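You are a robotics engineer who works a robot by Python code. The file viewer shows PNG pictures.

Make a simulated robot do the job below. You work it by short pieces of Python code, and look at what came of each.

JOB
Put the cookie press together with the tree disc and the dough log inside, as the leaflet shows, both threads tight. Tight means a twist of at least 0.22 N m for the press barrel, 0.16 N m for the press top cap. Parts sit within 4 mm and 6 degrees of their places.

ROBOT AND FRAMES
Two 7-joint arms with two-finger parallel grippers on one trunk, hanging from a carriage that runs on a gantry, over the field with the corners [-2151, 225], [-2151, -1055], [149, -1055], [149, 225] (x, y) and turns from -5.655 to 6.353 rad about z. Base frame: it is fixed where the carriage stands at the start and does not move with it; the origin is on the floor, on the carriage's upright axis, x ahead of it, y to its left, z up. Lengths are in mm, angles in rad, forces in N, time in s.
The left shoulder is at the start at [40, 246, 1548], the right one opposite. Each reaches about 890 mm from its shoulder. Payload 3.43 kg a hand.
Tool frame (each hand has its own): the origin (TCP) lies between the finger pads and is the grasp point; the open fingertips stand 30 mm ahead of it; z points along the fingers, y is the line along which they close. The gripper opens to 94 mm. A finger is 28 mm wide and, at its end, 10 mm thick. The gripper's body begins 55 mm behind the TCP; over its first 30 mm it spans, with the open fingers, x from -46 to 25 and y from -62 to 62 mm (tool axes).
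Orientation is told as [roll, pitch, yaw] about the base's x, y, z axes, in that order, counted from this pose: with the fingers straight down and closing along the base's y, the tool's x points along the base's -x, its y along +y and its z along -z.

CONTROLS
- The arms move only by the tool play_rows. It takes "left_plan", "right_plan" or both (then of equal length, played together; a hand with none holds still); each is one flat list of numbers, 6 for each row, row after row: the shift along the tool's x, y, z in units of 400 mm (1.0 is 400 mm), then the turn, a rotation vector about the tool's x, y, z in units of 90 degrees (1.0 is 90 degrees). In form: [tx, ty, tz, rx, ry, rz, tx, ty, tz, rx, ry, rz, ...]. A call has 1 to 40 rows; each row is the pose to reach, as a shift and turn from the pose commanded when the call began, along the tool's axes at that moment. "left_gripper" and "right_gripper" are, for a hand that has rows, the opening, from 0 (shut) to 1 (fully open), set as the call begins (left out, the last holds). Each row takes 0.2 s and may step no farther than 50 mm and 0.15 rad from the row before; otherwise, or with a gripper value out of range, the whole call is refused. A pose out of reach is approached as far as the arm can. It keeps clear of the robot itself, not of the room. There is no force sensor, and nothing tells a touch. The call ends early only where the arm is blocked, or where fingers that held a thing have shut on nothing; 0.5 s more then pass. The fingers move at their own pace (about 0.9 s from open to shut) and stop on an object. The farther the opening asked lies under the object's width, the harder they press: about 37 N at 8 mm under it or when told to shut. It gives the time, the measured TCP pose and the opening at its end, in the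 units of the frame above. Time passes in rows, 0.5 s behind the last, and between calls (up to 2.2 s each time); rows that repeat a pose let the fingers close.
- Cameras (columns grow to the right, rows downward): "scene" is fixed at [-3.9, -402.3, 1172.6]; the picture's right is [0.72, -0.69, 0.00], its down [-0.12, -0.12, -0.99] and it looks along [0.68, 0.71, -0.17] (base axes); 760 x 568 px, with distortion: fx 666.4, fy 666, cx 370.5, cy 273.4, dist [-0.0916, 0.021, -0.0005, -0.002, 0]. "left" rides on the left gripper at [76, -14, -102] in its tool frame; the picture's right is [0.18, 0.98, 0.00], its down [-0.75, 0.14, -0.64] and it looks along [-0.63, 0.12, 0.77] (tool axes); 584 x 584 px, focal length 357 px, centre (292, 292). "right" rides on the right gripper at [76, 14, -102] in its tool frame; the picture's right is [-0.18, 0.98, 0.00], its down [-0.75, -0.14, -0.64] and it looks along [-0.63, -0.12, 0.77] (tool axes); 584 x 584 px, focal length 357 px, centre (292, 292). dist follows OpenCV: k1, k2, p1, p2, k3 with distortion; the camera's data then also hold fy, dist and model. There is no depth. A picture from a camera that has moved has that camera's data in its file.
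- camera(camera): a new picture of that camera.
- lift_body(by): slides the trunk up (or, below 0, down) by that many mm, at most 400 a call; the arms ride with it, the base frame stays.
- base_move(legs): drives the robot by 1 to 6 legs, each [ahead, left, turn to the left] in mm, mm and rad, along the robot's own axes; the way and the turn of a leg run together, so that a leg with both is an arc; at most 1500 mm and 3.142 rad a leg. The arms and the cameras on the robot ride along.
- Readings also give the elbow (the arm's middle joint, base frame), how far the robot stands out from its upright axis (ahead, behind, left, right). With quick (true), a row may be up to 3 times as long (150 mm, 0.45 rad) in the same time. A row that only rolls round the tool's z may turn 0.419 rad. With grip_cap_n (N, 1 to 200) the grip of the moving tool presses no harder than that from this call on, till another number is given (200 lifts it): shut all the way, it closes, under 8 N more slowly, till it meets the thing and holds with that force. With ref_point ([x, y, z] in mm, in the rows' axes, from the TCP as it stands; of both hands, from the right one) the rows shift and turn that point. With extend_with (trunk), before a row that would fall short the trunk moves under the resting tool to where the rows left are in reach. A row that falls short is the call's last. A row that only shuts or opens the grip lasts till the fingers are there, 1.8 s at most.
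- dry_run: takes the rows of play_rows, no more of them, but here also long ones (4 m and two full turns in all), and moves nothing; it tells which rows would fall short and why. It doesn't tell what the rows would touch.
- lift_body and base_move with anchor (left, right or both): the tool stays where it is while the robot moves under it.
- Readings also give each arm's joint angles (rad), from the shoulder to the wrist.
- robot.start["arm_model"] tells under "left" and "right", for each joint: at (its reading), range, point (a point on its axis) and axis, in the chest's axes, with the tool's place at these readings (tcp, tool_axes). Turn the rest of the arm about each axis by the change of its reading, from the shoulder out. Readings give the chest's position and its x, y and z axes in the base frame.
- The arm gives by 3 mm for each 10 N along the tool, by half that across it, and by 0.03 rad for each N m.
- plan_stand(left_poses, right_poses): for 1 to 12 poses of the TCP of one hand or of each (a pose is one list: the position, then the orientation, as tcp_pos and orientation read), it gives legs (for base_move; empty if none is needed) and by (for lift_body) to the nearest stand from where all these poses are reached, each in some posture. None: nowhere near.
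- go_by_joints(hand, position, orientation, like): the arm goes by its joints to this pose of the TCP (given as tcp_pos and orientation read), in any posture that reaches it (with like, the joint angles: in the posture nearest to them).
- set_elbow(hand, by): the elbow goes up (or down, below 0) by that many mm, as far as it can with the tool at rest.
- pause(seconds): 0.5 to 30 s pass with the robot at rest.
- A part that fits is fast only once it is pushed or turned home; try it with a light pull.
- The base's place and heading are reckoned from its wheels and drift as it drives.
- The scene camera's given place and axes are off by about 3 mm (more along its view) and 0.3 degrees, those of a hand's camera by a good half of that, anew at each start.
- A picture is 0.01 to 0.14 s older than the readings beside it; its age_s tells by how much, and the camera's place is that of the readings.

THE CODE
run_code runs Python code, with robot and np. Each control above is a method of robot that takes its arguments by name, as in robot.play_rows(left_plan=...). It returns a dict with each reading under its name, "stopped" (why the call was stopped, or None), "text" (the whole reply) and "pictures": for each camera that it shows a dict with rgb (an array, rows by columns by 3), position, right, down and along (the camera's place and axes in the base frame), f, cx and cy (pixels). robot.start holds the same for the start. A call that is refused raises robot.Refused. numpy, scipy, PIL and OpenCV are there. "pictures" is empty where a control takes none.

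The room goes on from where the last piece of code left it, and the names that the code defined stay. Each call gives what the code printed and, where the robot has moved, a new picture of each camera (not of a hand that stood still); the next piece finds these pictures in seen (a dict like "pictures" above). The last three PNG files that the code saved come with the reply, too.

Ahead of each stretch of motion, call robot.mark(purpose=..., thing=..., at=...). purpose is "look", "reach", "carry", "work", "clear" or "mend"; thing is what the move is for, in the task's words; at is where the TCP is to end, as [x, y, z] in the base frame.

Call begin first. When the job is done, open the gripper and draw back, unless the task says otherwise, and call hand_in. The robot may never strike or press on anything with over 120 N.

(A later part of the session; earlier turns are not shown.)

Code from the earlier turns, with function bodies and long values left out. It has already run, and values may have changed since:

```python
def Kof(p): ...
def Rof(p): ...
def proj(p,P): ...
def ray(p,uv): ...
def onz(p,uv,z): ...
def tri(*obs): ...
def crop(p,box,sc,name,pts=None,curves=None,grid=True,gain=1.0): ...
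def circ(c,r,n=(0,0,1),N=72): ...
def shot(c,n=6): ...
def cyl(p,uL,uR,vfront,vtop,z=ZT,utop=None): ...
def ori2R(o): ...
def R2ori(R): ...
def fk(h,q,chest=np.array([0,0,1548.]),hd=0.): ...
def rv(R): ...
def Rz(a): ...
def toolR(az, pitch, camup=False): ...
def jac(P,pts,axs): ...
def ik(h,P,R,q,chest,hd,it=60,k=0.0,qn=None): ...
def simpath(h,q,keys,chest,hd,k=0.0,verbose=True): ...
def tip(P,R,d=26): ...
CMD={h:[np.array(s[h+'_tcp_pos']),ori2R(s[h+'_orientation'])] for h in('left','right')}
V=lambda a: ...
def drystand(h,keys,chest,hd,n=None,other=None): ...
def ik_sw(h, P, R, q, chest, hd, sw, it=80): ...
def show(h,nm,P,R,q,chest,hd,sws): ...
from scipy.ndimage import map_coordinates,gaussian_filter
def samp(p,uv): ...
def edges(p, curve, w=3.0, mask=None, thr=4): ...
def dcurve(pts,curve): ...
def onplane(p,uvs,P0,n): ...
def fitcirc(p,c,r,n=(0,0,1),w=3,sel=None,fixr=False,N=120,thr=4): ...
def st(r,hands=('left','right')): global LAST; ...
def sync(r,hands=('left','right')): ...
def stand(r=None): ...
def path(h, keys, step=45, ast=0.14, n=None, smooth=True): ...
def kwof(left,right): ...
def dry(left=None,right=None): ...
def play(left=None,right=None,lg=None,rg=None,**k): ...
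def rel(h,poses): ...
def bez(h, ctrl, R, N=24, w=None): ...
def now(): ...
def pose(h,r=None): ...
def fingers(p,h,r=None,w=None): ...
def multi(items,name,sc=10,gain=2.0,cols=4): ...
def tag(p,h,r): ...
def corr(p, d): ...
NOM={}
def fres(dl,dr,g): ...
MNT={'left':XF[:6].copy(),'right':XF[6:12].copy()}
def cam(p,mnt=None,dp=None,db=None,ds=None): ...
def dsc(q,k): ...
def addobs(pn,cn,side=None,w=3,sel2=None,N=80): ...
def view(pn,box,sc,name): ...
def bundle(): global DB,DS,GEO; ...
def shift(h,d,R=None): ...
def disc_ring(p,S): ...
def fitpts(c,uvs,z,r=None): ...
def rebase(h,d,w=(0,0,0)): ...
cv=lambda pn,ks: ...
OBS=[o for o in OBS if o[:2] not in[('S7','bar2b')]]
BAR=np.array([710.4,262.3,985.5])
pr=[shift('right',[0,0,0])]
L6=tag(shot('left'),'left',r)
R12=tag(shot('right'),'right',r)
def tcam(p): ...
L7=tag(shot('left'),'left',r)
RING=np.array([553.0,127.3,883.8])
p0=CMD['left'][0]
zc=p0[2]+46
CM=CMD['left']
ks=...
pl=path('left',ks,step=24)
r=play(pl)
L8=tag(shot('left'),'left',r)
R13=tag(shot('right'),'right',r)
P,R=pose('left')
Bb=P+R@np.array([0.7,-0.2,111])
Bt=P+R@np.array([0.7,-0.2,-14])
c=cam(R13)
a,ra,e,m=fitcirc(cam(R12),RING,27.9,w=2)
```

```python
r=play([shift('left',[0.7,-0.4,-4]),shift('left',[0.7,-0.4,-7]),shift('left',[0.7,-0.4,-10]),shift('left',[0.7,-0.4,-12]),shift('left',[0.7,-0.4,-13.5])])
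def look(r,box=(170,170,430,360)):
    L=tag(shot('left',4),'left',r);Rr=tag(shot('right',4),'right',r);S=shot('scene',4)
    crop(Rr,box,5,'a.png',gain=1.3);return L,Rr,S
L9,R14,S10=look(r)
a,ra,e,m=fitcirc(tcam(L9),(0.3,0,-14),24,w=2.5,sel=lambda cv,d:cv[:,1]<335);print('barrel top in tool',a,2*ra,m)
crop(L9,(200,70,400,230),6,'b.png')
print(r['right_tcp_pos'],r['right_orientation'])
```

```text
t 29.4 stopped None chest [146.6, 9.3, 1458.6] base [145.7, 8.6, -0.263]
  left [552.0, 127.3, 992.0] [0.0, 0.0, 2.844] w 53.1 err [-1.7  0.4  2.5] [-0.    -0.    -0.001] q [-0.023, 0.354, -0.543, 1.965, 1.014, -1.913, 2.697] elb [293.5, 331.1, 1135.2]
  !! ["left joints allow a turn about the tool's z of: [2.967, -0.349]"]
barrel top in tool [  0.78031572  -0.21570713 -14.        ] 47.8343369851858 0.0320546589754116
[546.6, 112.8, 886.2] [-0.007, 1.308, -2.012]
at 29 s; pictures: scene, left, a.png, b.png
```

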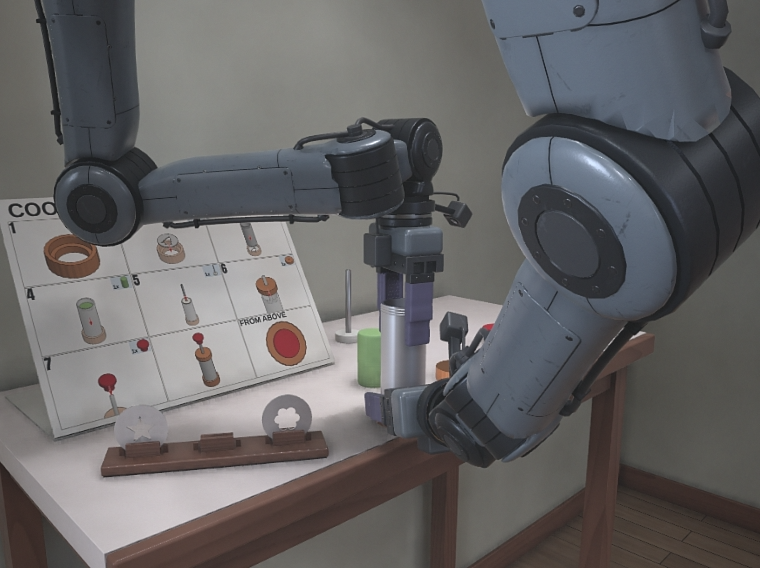

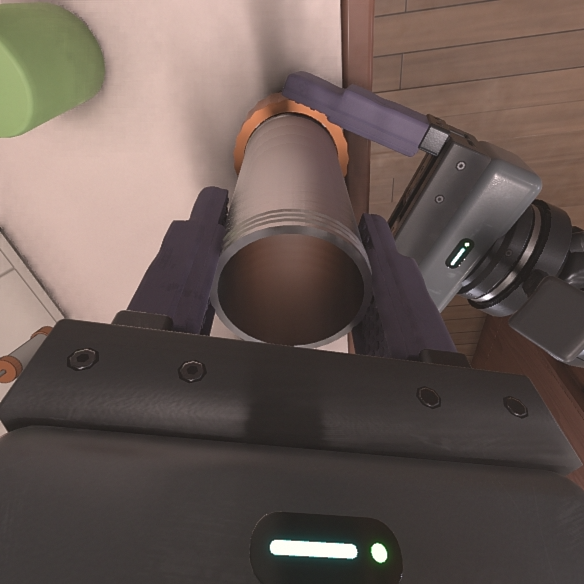

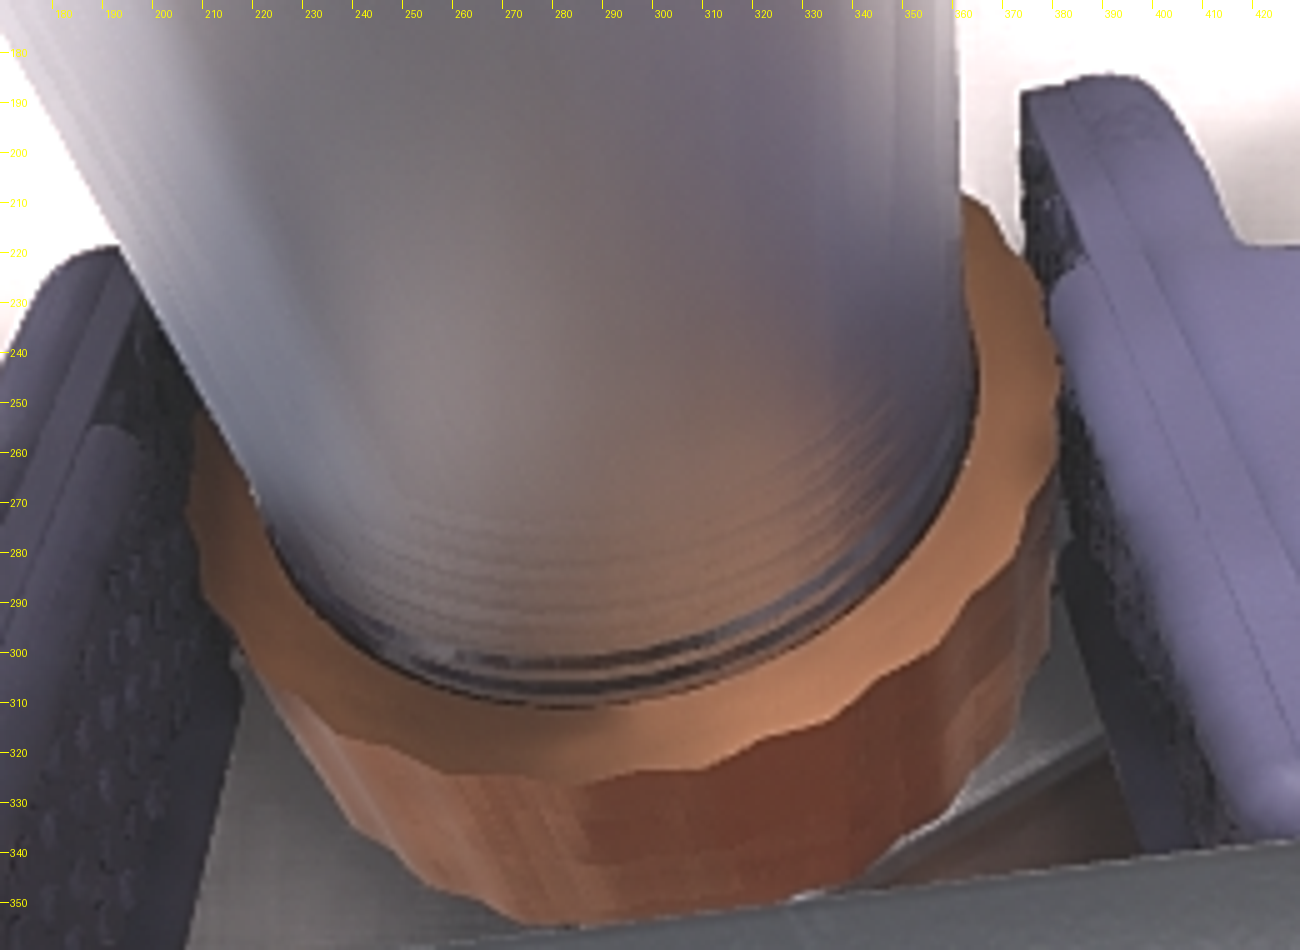

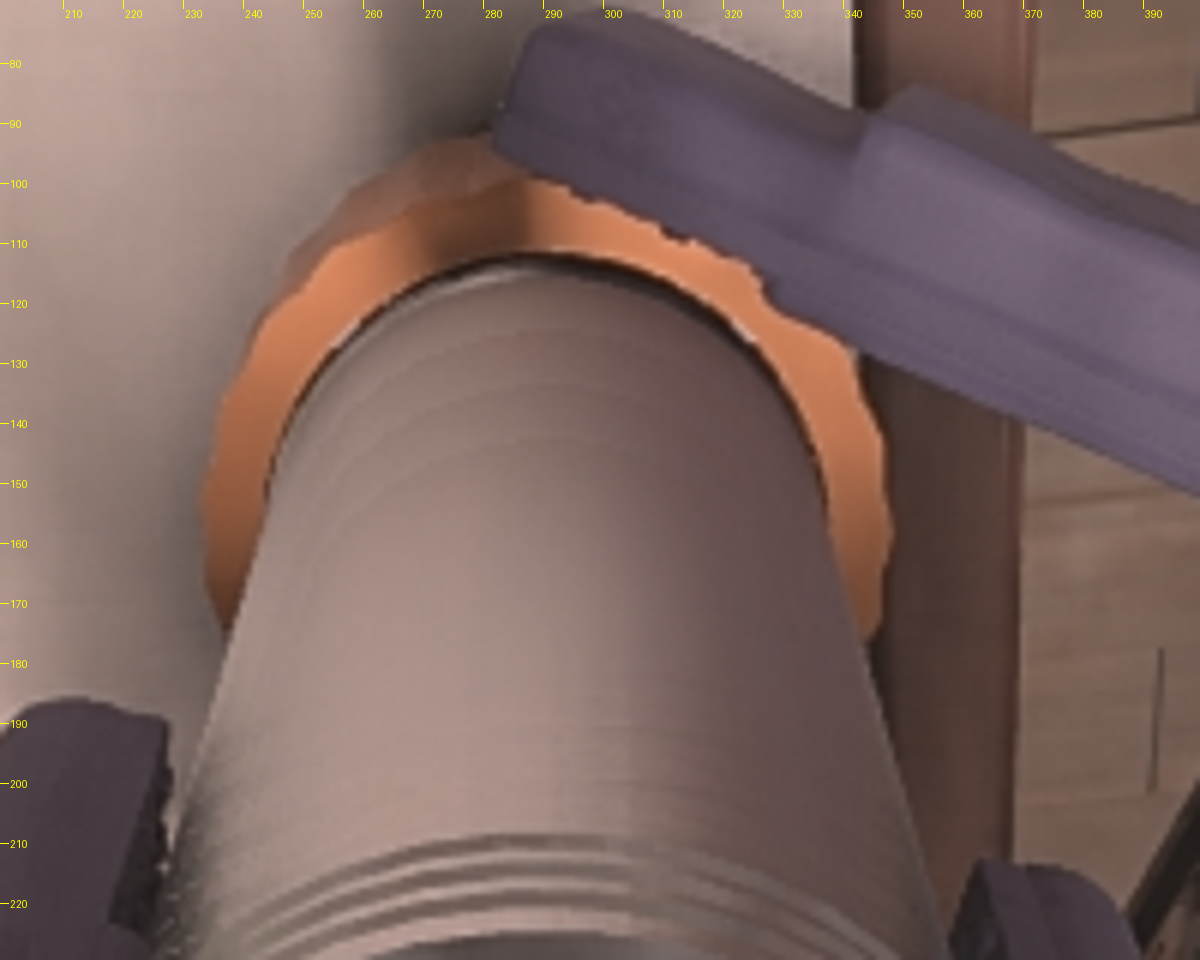

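```python
def turn(h,deg,dz=0,ax=(0,0,0),step=0.145):
    P,R=CMD[h];ax=np.array(ax,float);c=P+R@ax;n=int(np.ceil(abs(np.radians(deg))/step))
    out=[]
    for t in np.linspace(0,1,n+1)[1:]:
        Rn=R@Rz(np.radians(deg)*t);out.append((c-Rn@ax+[0,0,dz*t],Rn))
    return out
robot.mark(purpose='work',thing='press barrel',at=[553.,127.3,988.])
pl=turn('left',165,-1.0,(0.6,-0.1,0),0.22)
if dry(pl):
    try: r=play(pl)
    except robot.Refused as e:
        print(e);r=play(turn('left',165,-1.0,(0.6,-0.1,0)))
    L10,R15,S11=look(r);print(r['right_tcp_pos'],r['right_orientation'])
    a,ra,e,m=fitcirc(tcam(L10),(0.3,0,-14),24,w=2.5,sel=lambda cv,d:cv[:,1]<335);print('barrel top in tool',a,2*ra,m)
```

```text
dry 14 0 every row is in reach
t 32.6 stopped None chest [146.5, 9.4, 1458.6] base [145.7, 8.6, -0.263]
  left [553.0, 127.4, 991.0] [-0.003, 0.005, -0.036] w 53.1 err [-1.9  0.5  2.5] [-0.003  0.005 -0.001] q [-0.182, 0.056, -0.133, 2.011, 0.134, -1.831, 0.236] elb [222.0, 257.8, 1120.4]
  !! ["left joints allow a turn about the tool's z of: [0.0, -3.316]"]
[547.4, 113.2, 886.3] [-0.022, 1.305, -2.03]
barrel top in tool [  0.75444538  -0.21986697 -14.        ] 47.854584628313674 0.03155598065046661
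at 33 s; pictures: scene, left, a.png
```

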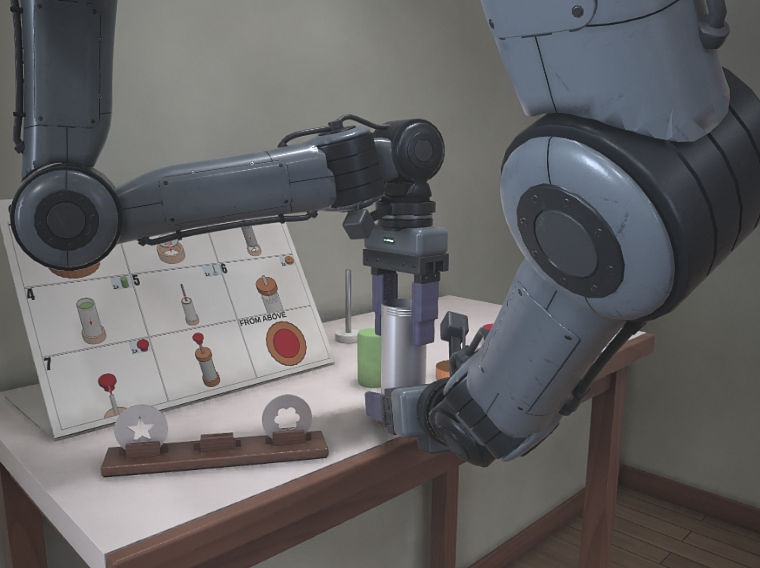

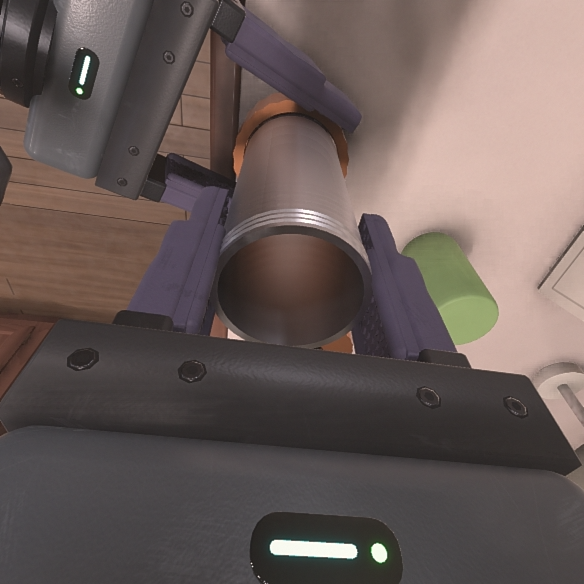

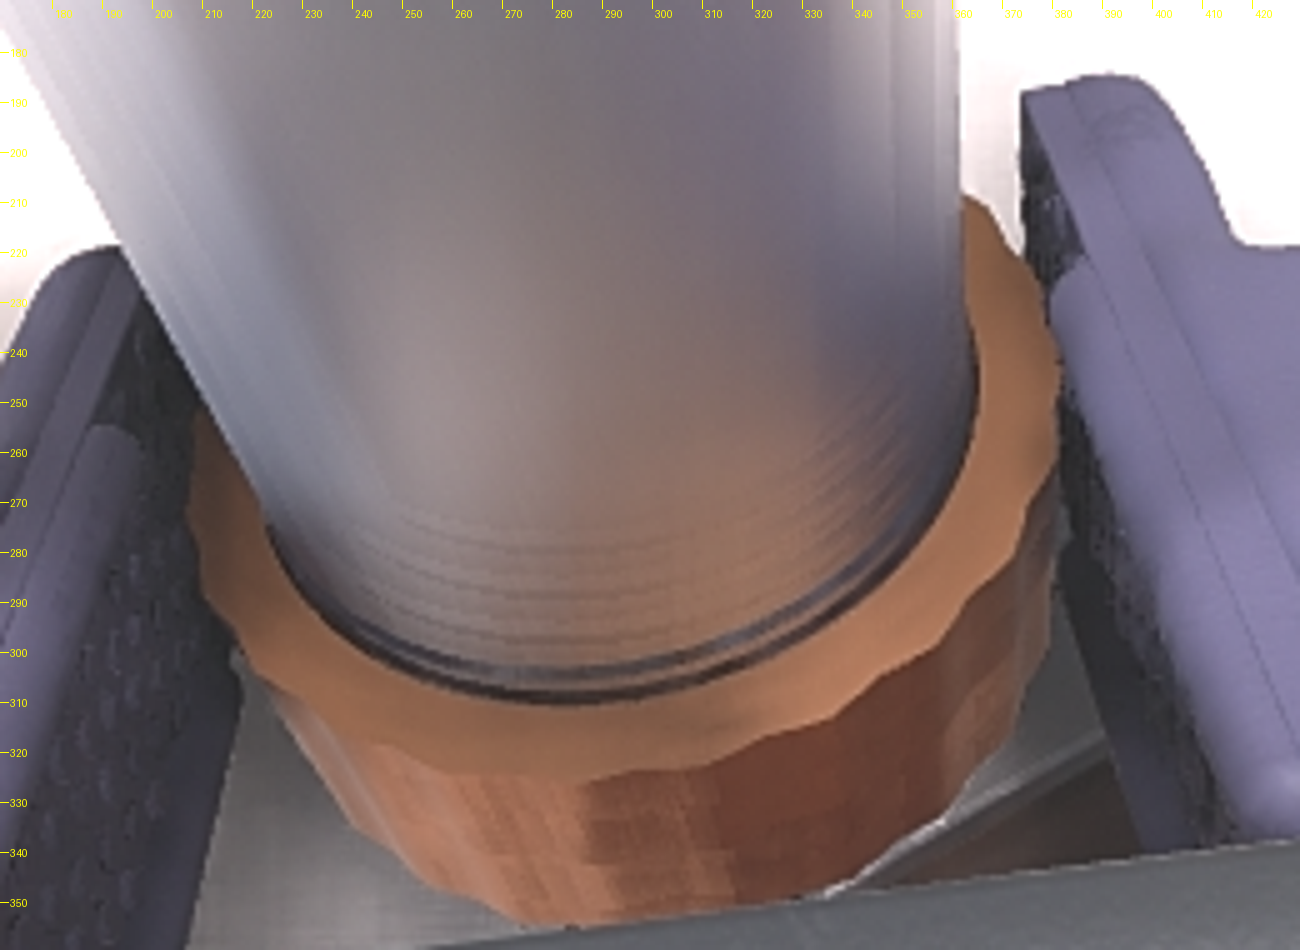

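```python
def barfit(L):
    T=tcam(L);best=None
    for z in(-18,-16,-14,-12):
        try:a,ra,e,m=fitcirc(T,(0.3,0,z),24,w=2.5,sel=lambda cv,d:cv[:,1]<335)
        except Exception: continue
        if best is None or m<best[2]:best=(T['position']+(a-T['position'])*23.93/ra,ra,m)
    print('barrel top in tool',np.round(best[0],2),round(best[2],3));return best[0]
r=play([shift('left',[0,0,2.5])],lg=65)
pl=turn('left',-178,0,step=0.36)
if dry(pl):
    r=play(pl);L11=tag(shot('left',4),'left',r);a=barfit(L11)
```

```text
t 33.9 stopped None chest [146.5, 9.3, 1458.5] base [145.7, 8.6, -0.263]
  left [553.1, 127.3, 991.1] [-0.001, 0.005, -0.04] w 65.2 err [-1.8  0.4  0.1] [-0.001  0.005 -0.005] q [-0.18, 0.056, -0.133, 2.012, 0.134, -1.831, 0.234] elb [224.6, 258.4, 1119.5]
  !! ["left joints allow a turn about the tool's z of: [0.0, -3.316]"]
dry 9 0 every row is in reach
t 36.2 stopped None chest [146.5, 9.3, 1458.5] base [145.7, 8.6, -0.263]
  left [552.2, 128.3, 993.4] [0.001, 0.002, 3.079] w 65.2 err [-2.7  1.4  2.4] [-0.001 -0.002  0.007] q [-0.007, 0.372, -0.569, 1.962, 1.066, -1.922, 2.904] elb [301.1, 333.9, 1137.2]
  !! ["left joints allow a turn about the tool's z of: [3.142, -0.175]"]
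barrel top in tool [  0.9    0.33 -12.46] 0.02
at 36 s; pictures: scene, left
```

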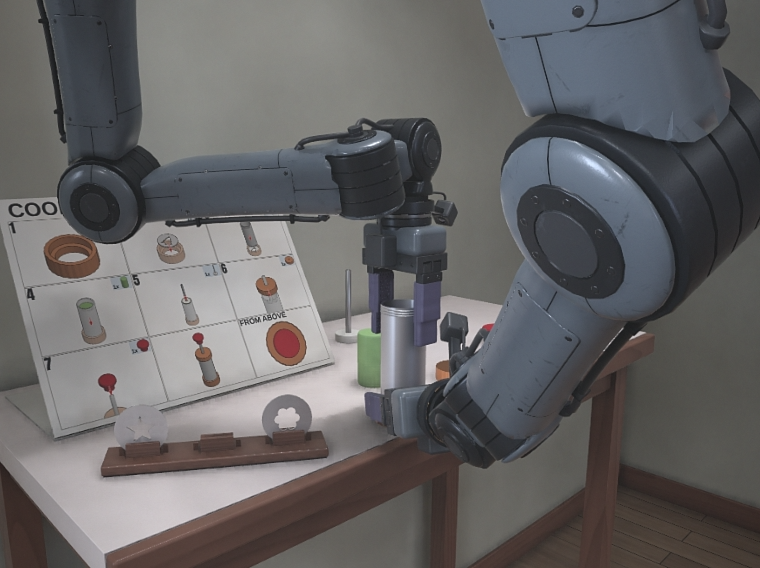

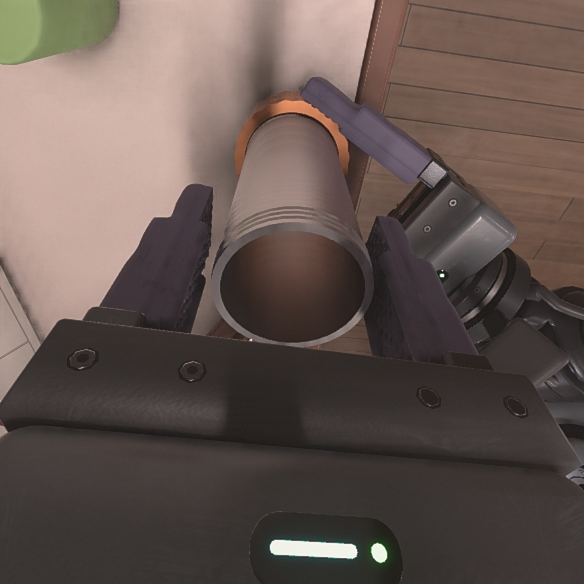

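```python
def twist(r,r0):
    for h in('left','right'): print(h,'turn since',np.round(rv(pose(h,r)[1]@pose(h,r0)[1].T),4),np.round(pose(h,r)[0]-pose(h,r0)[0],1))
r0=play([shift('left',[0,0,0])],lg=0,grip_cap_n=20)
pl=turn('left',177,-1.8,(0.3,0,0),0.22)
if dry(pl):
    r=play(pl)
    L12,R16,S12=look(r);twist(r,r0);barfit(L12)
```

```text
t 37.5 stopped None chest [146.5, 9.2, 1458.5] base [145.7, 8.6, -0.263]
  left [553.9, 126.6, 992.3] [0.003, 0.002, 3.07] w 53.5 err [-1.  -0.3  1.3] [-0.003 -0.002 -0.002] q [-0.007, 0.368, -0.564, 1.96, 1.065, -1.922, 2.892] elb [300.0, 333.7, 1137.6]
  !! ["left joints allow a turn about the tool's z of: [3.142, -0.175]"]
dry 15 0 every row is in reach
t 40.9 stopped None chest [146.6, 9.4, 1458.5] base [145.7, 8.6, -0.263]
  left [554.3, 127.8, 990.7] [0.0, 0.003, -0.024] w 53.1 err [-1.2  0.9  1.5] [ 0.     0.003 -0.007] q [-0.182, 0.059, -0.136, 2.012, 0.129, -1.829, 0.257] elb [224.6, 260.4, 1118.2]
  !! ["left joints allow a turn about the tool's z of: [0.0, -3.316]"]
left turn since [-0.0018 -0.0046 -3.094 ] [ 0.4  1.2 -1.6]
right turn since [ 0.0013  0.0049 -0.0006] [ 0.3 -1.   1. ]
barrel top in tool [  0.19  -0.13 -12.71] 0.033
at 41 s; pictures: scene, left, a.png
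```

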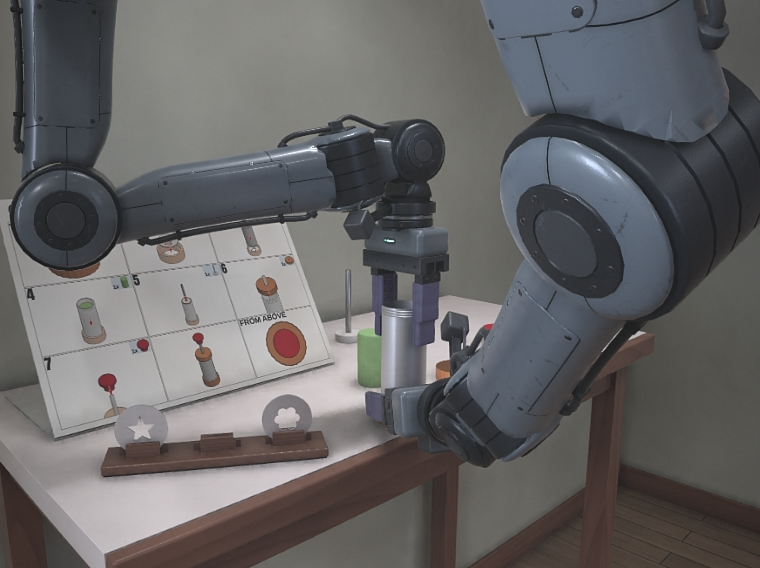

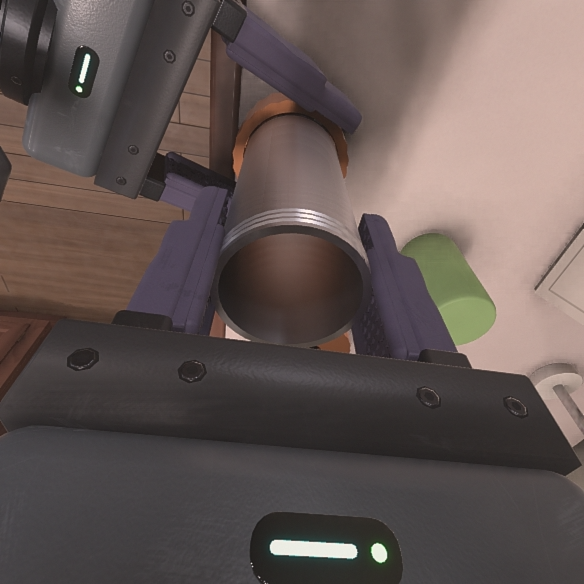

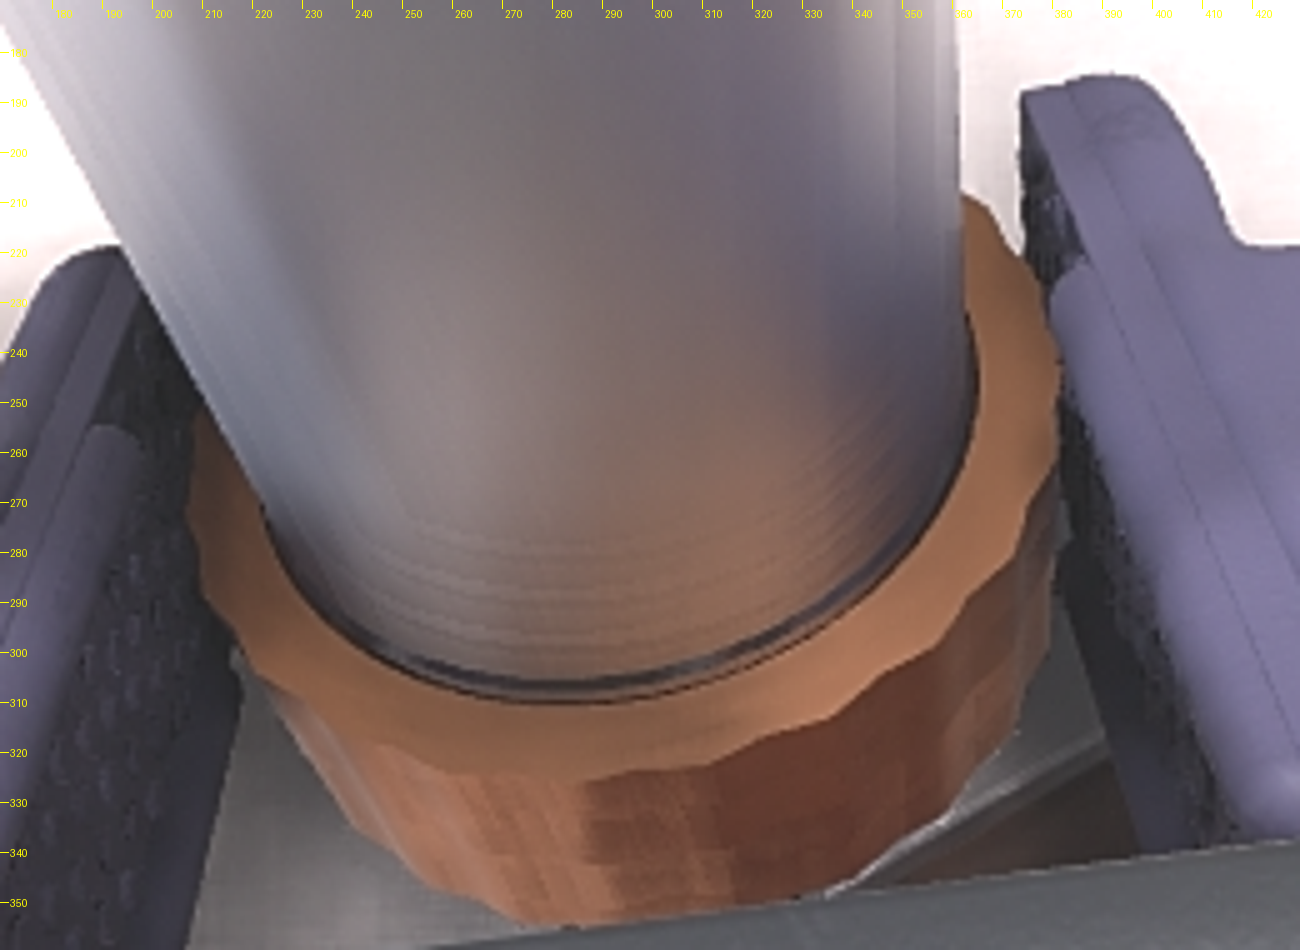

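```python
def thr(p):
    g=p['rgb'][294:313,272:288].mean((1,2));x=np.arange(0,18,.05);gi=map_coordinates(g,[x],order=3,mode='nearest');base=g[:4].mean()
    return 294+x[np.argmax(gi<base*0.8)]
print([round(thr(p),2) for p in(R14,R15,R16)])
r=play([shift('left',[0,0,1.0])],lg=65)
r=play(turn('left',-177,0,step=0.36))
r0=play([shift('left',[0,0,0])],lg=0,grip_cap_n=20)
r=play(turn('left',100,-1.3,step=0.22))
L13,R17,S13=look(r);twist(r,r0);barfit(L13);print(thr(R17))
```

```text
[np.float64(300.9), np.float64(302.95), np.float64(305.15)]
t 41.6 stopped None chest [146.6, 9.3, 1458.5] base [145.7, 8.6, -0.263]
  left [554.6, 128.1, 990.8] [0.001, 0.001, -0.022] w 65.3 err [-0.9  1.2  0.6] [ 0.001  0.001 -0.005] q [-0.182, 0.058, -0.134, 2.012, 0.131, -1.827, 0.258] elb [223.1, 261.1, 1122.1]
  !! ["left joints allow a turn about the tool's z of: [0.0, -3.316]"]
t 43.9 stopped None chest [146.5, 9.3, 1458.5] base [145.7, 8.6, -0.263]
  left [554.4, 126.6, 991.2] [-0.001, 0.003, 3.078] w 65.3 err [-1.1 -0.3  1. ] [ 0.001 -0.003  0.006] q [-0.007, 0.368, -0.567, 1.957, 1.065, -1.92, 2.901] elb [297.8, 335.9, 1135.1]
  !! ["left joints allow a turn about the tool's z of: [3.142, -0.175]"]
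t 45.0 stopped None chest [146.4, 9.2, 1458.5] base [145.7, 8.6, -0.263]
  left [554.4, 126.6, 991.1] [0.003, 0.002, 3.07] w 53.9 err [-1.1 -0.3  0.9] [-0.003 -0.002 -0.002] q [-0.009, 0.365, -0.562, 1.957, 1.063, -1.92, 2.89] elb [301.5, 333.6, 1138.8]
  !! ["left joints allow a turn about the tool's z of: [3.142, -0.175]"]
t 47.0 stopped None chest [146.6, 9.3, 1458.5] base [145.7, 8.6, -0.263]
  left [553.1, 126.5, 989.1] [0.003, 0.0, 1.323] w 53.6 err [-2.4 -0.4  0.2] [ 0.001  0.003 -0.003] q [-0.131, 0.201, -0.318, 1.995, 0.562, -1.852, 1.386] elb [248.8, 299.1, 1123.2]
  !! ["left joints allow a turn about the tool's z of: [1.396, -1.92]"]
left turn since [ 0.0018  0.0013 -1.747 ] [-1.3 -0.1 -2. ]
right turn since [-0.0009  0.0004 -0.001 ] [0.6 0.3 0. ]
barrel top in tool [  0.33  -0.12 -12.07] 0.027
306.3
at 47 s; pictures: scene, left, a.png
```

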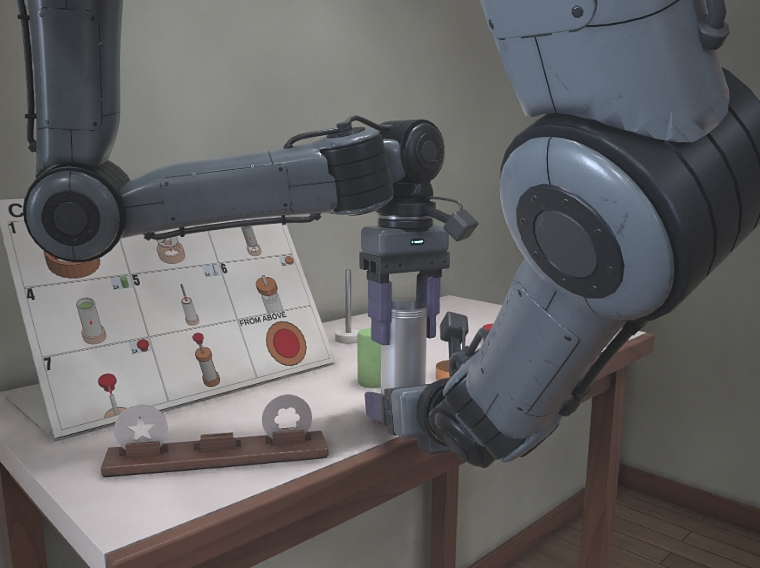

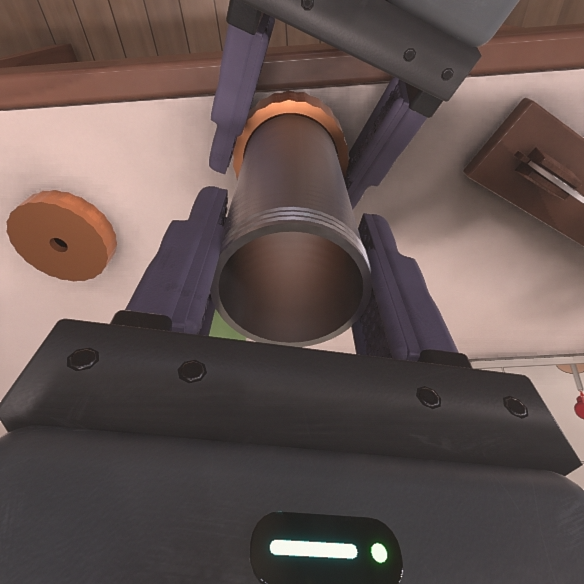

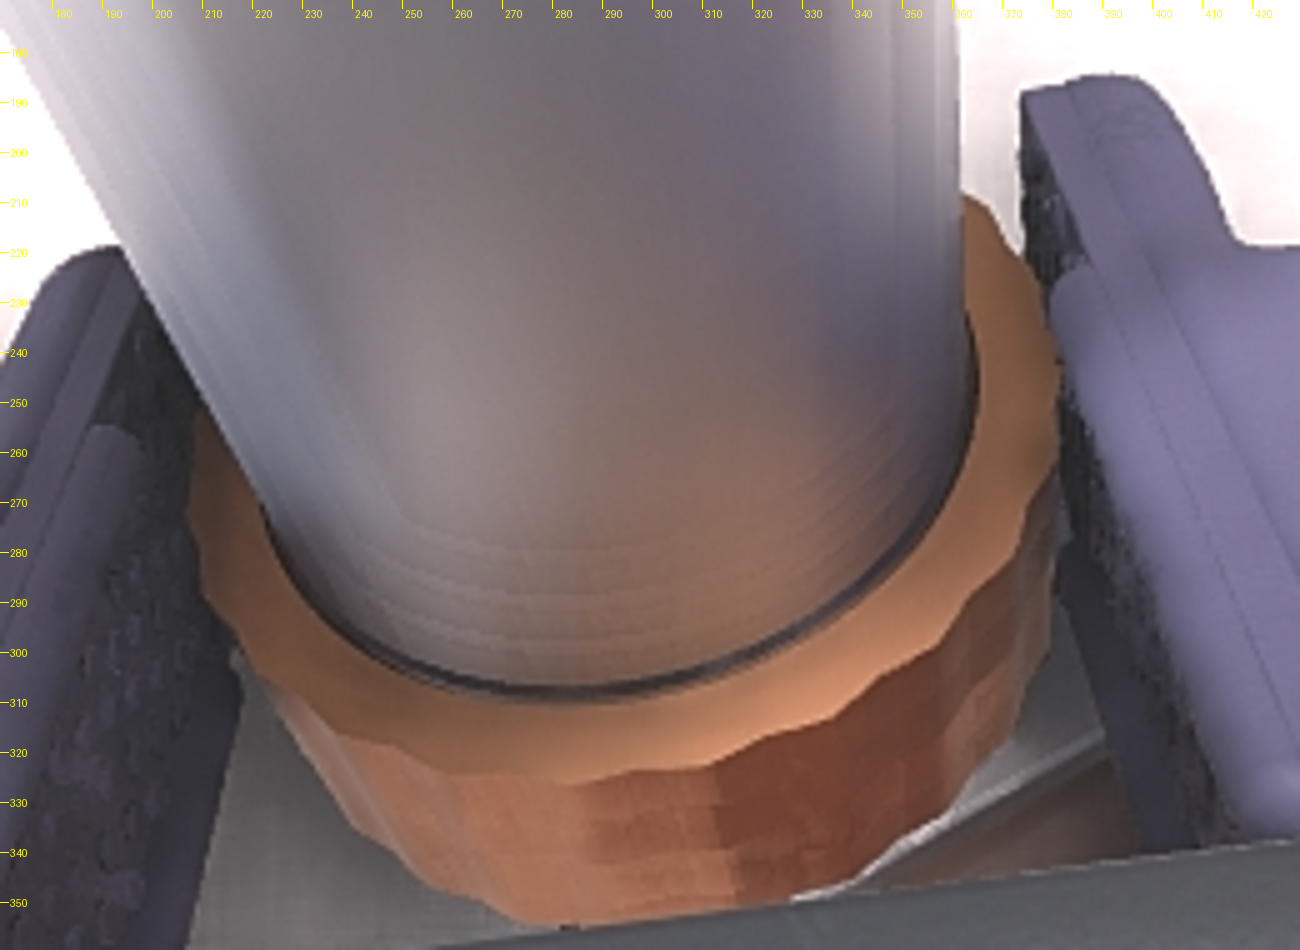

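```python
r0=r
r=play(turn('left',77,-1.2,step=0.2))
L14,R18,S14=look(r);twist(r,r0);barfit(L14);print(thr(R18))
```

```text
t 48.7 stopped None chest [146.6, 9.3, 1458.5] base [145.7, 8.6, -0.263]
  left [553.9, 128.4, 989.1] [-0.001, -0.001, -0.023] w 53.6 err [-1.6  1.5  1.4] [-0.001 -0.001 -0.006] q [-0.187, 0.058, -0.134, 2.014, 0.124, -1.82, 0.264] elb [220.1, 261.2, 1120.6]
  !! ["left joints allow a turn about the tool's z of: [0.0, -3.316]"]
left turn since [-0.0028 -0.0035 -1.346 ] [0.8 1.9 0. ]
right turn since [0. 0. 0.] [ 1.7  0.4 -0.3]
barrel top in tool [  0.5   -0.14 -12.39] 0.023
307.2
at 49 s; pictures: scene, left, a.png
```

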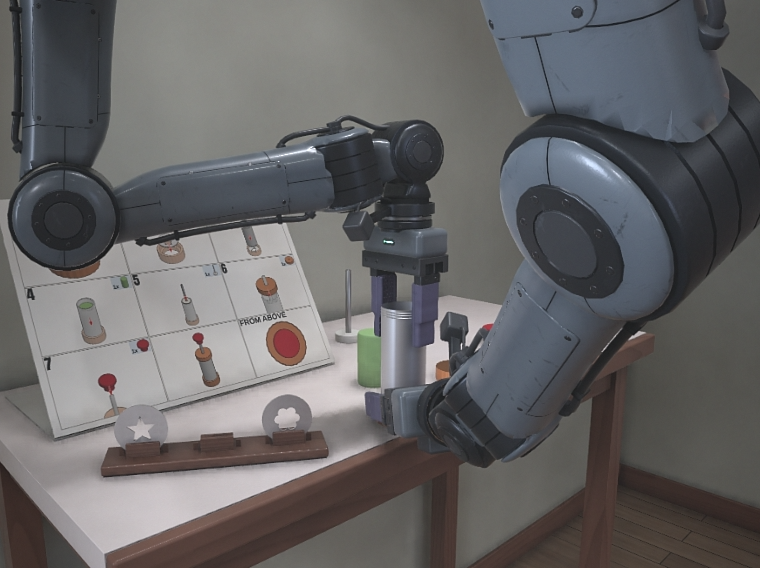

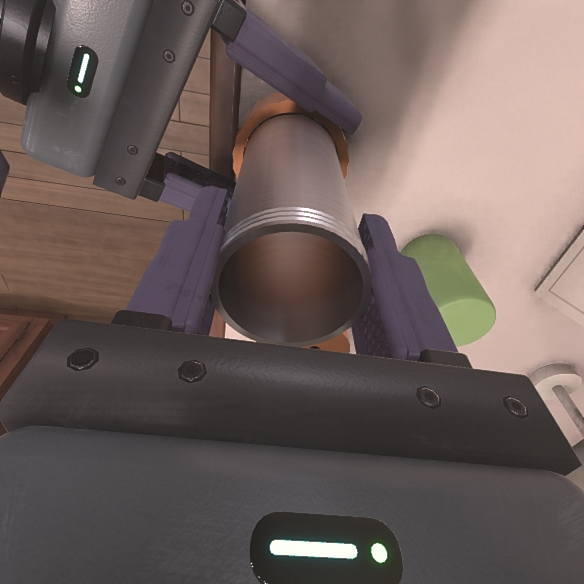

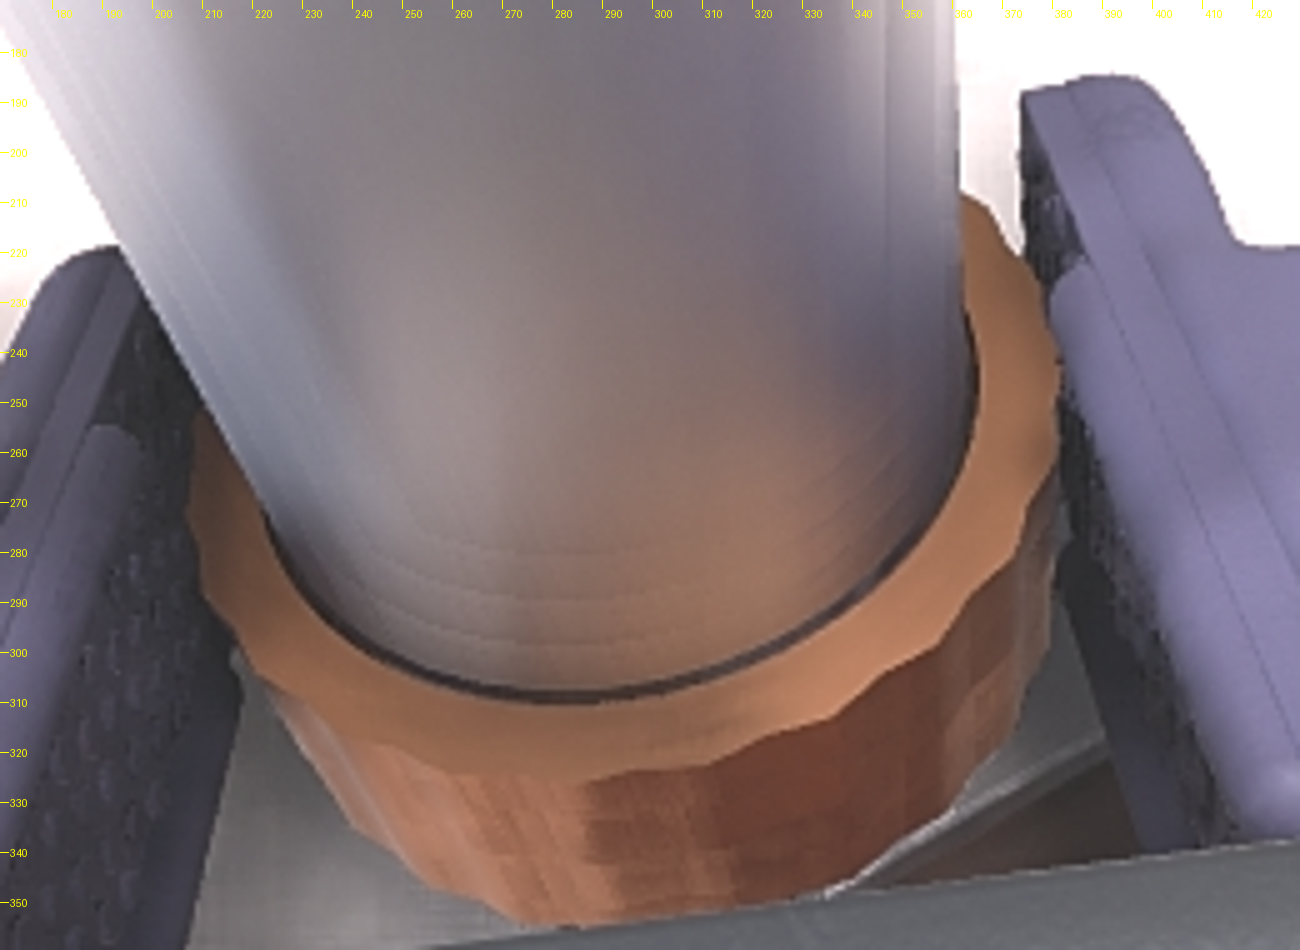

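```python
r=play([shift('left',[0,0,0.6])],lg=65)
r=play(turn('left',-165,0,step=0.36))
r0=play([shift('left',[0,0,0])],lg=0,grip_cap_n=20)
R18b=tag(shot('right',4),'right',r0)
r=play(turn('left',75,-1.0,step=0.17))
L15,R19,S15=look(r);twist(r,r0);barfit(L15);print(thr(R18b),thr(R19))
```

```text
t 49.5 stopped None chest [146.6, 9.3, 1458.5] base [145.7, 8.6, -0.263]
  left [554.6, 126.6, 989.9] [-0.001, -0.001, -0.025] w 64.5 err [-0.9 -0.3  1.6] [-0.001 -0.001 -0.008] q [-0.185, 0.058, -0.134, 2.009, 0.124, -1.819, 0.26] elb [223.3, 261.7, 1118.4]
  !! ["left joints allow a turn about the tool's z of: [0.0, -3.316]"]
t 51.5 stopped None chest [146.5, 9.3, 1458.5] base [145.7, 8.6, -0.263]
  left [553.2, 128.6, 988.0] [-0.001, 0.001, 2.865] w 64.5 err [-2.3  1.7 -0.3] [ 0.001 -0.001  0.003] q [-0.024, 0.347, -0.534, 1.955, 1.016, -1.906, 2.704] elb [293.8, 328.6, 1134.4]
  !! ["left joints allow a turn about the tool's z of: [2.967, -0.349]"]
t 52.7 stopped None chest [146.5, 9.3, 1458.5] base [145.7, 8.6, -0.263]
  left [553.0, 128.2, 988.1] [-0.001, -0.001, 2.865] w 53.7 err [-2.5  1.3 -0.2] [0.001 0.001 0.003] q [-0.024, 0.346, -0.534, 1.955, 1.014, -1.906, 2.705] elb [294.2, 327.3, 1134.9]
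  !! ["left joints allow a turn about the tool's z of: [2.967, -0.349]"]
t 54.7 stopped None chest [146.6, 9.3, 1458.6] base [145.7, 8.6, -0.263]
  left [553.2, 127.1, 988.2] [-0.002, 0.003, 1.545] w 53.2 err [-2.3  0.2  0.9] [-0.003 -0.002 -0.008] q [-0.126, 0.218, -0.344, 1.99, 0.634, -1.845, 1.566] elb [253.8, 301.3, 1126.4]
  !! ["left joints allow a turn about the tool's z of: [1.571, -1.745]"]
left turn since [-0.0028 -0.0034 -1.32  ] [ 0.2 -1.1  0.1]
right turn since [ 0.0018  0.0014 -0.0023] [ 0.4  0.2 -0.1]
barrel top in tool [  0.33  -0.33 -12.79] 0.059
306.95 307.45
at 55 s; pictures: scene, left, a.png
```

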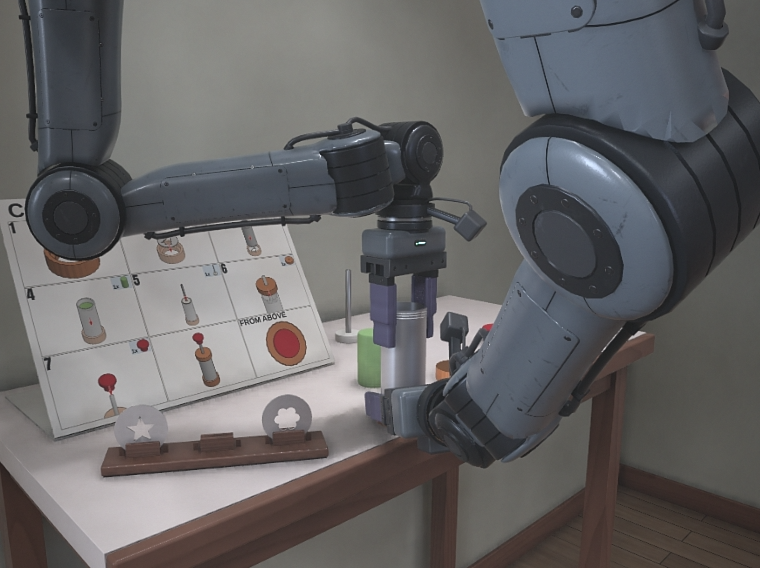

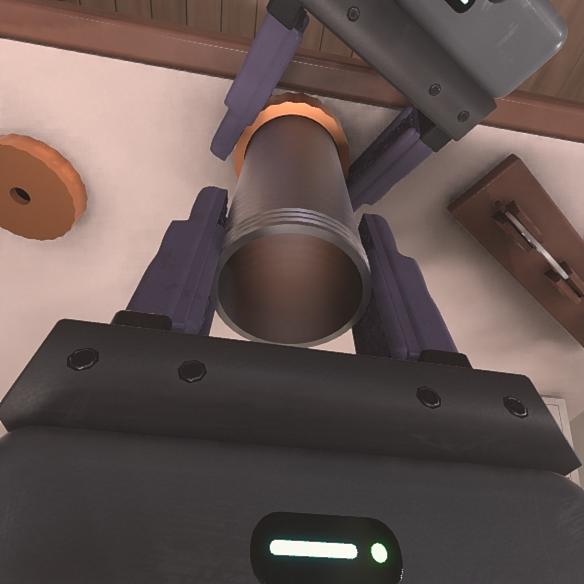

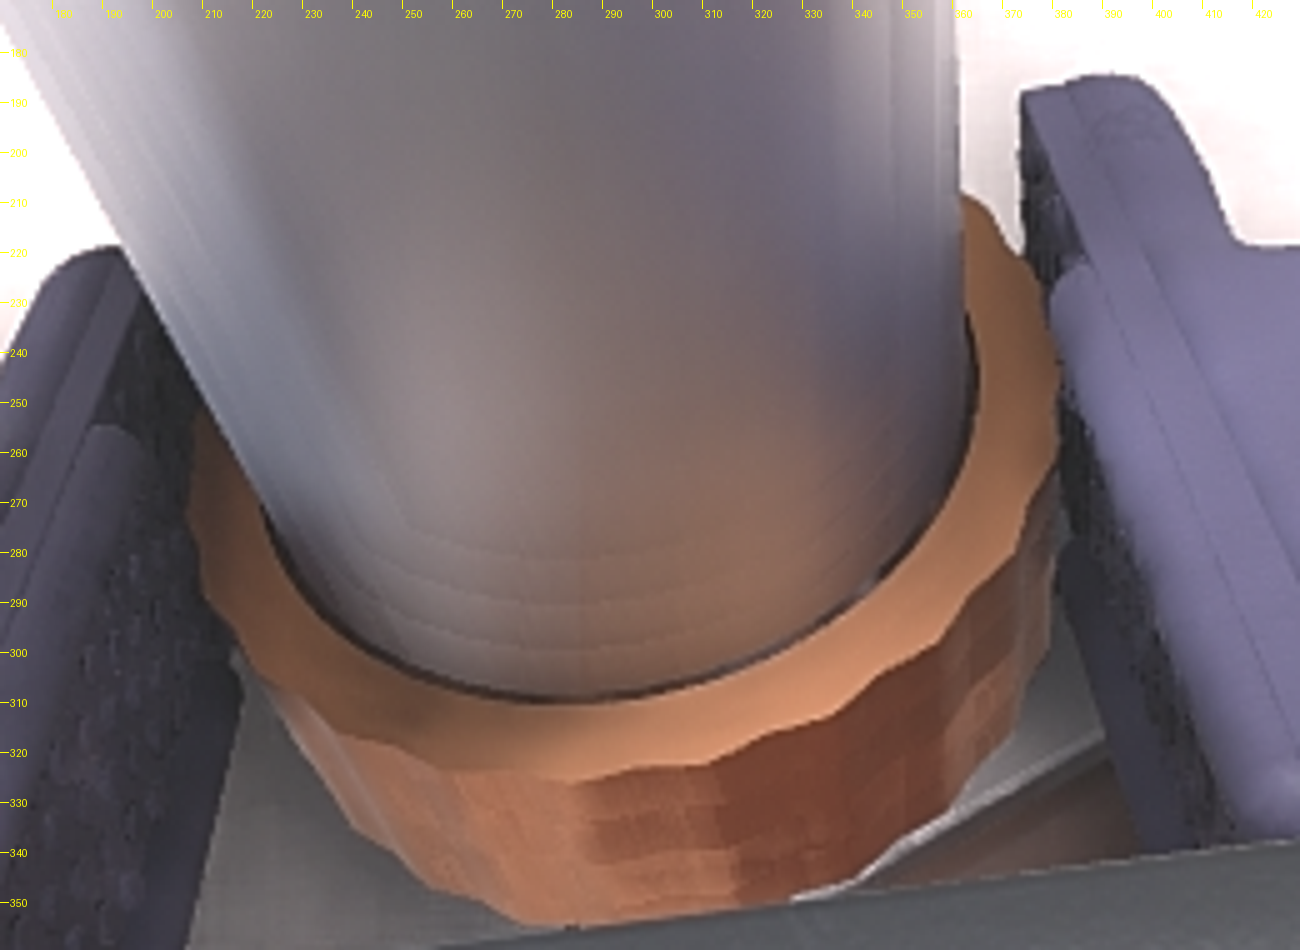

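```python
R19h=tag(shot('right',24),'right',r);L15h=tag(shot('left',24),'left',r);S15h=shot('scene',16)
def hp(p,s=4,g=14):
    a=p['rgb'].mean(2);d=gaussian_filter(a,.6)-gaussian_filter(a,s);q=dict(p);q['rgb']=np.repeat((128+g*d)[...,None],3,2);return q
crop(hp(R19h),(50,0,400,330),4,'a.png');crop(hp(L15h),(190,90,400,350),5,'b.png')
multi([(p,(240,285,330,325)) for p in(R16,R17,R18,R18b,R19,R19h)],'c.png',sc=8,gain=1.5,cols=2)
```

```text
at 55 s; pictures: a.png, b.png, c.png
```

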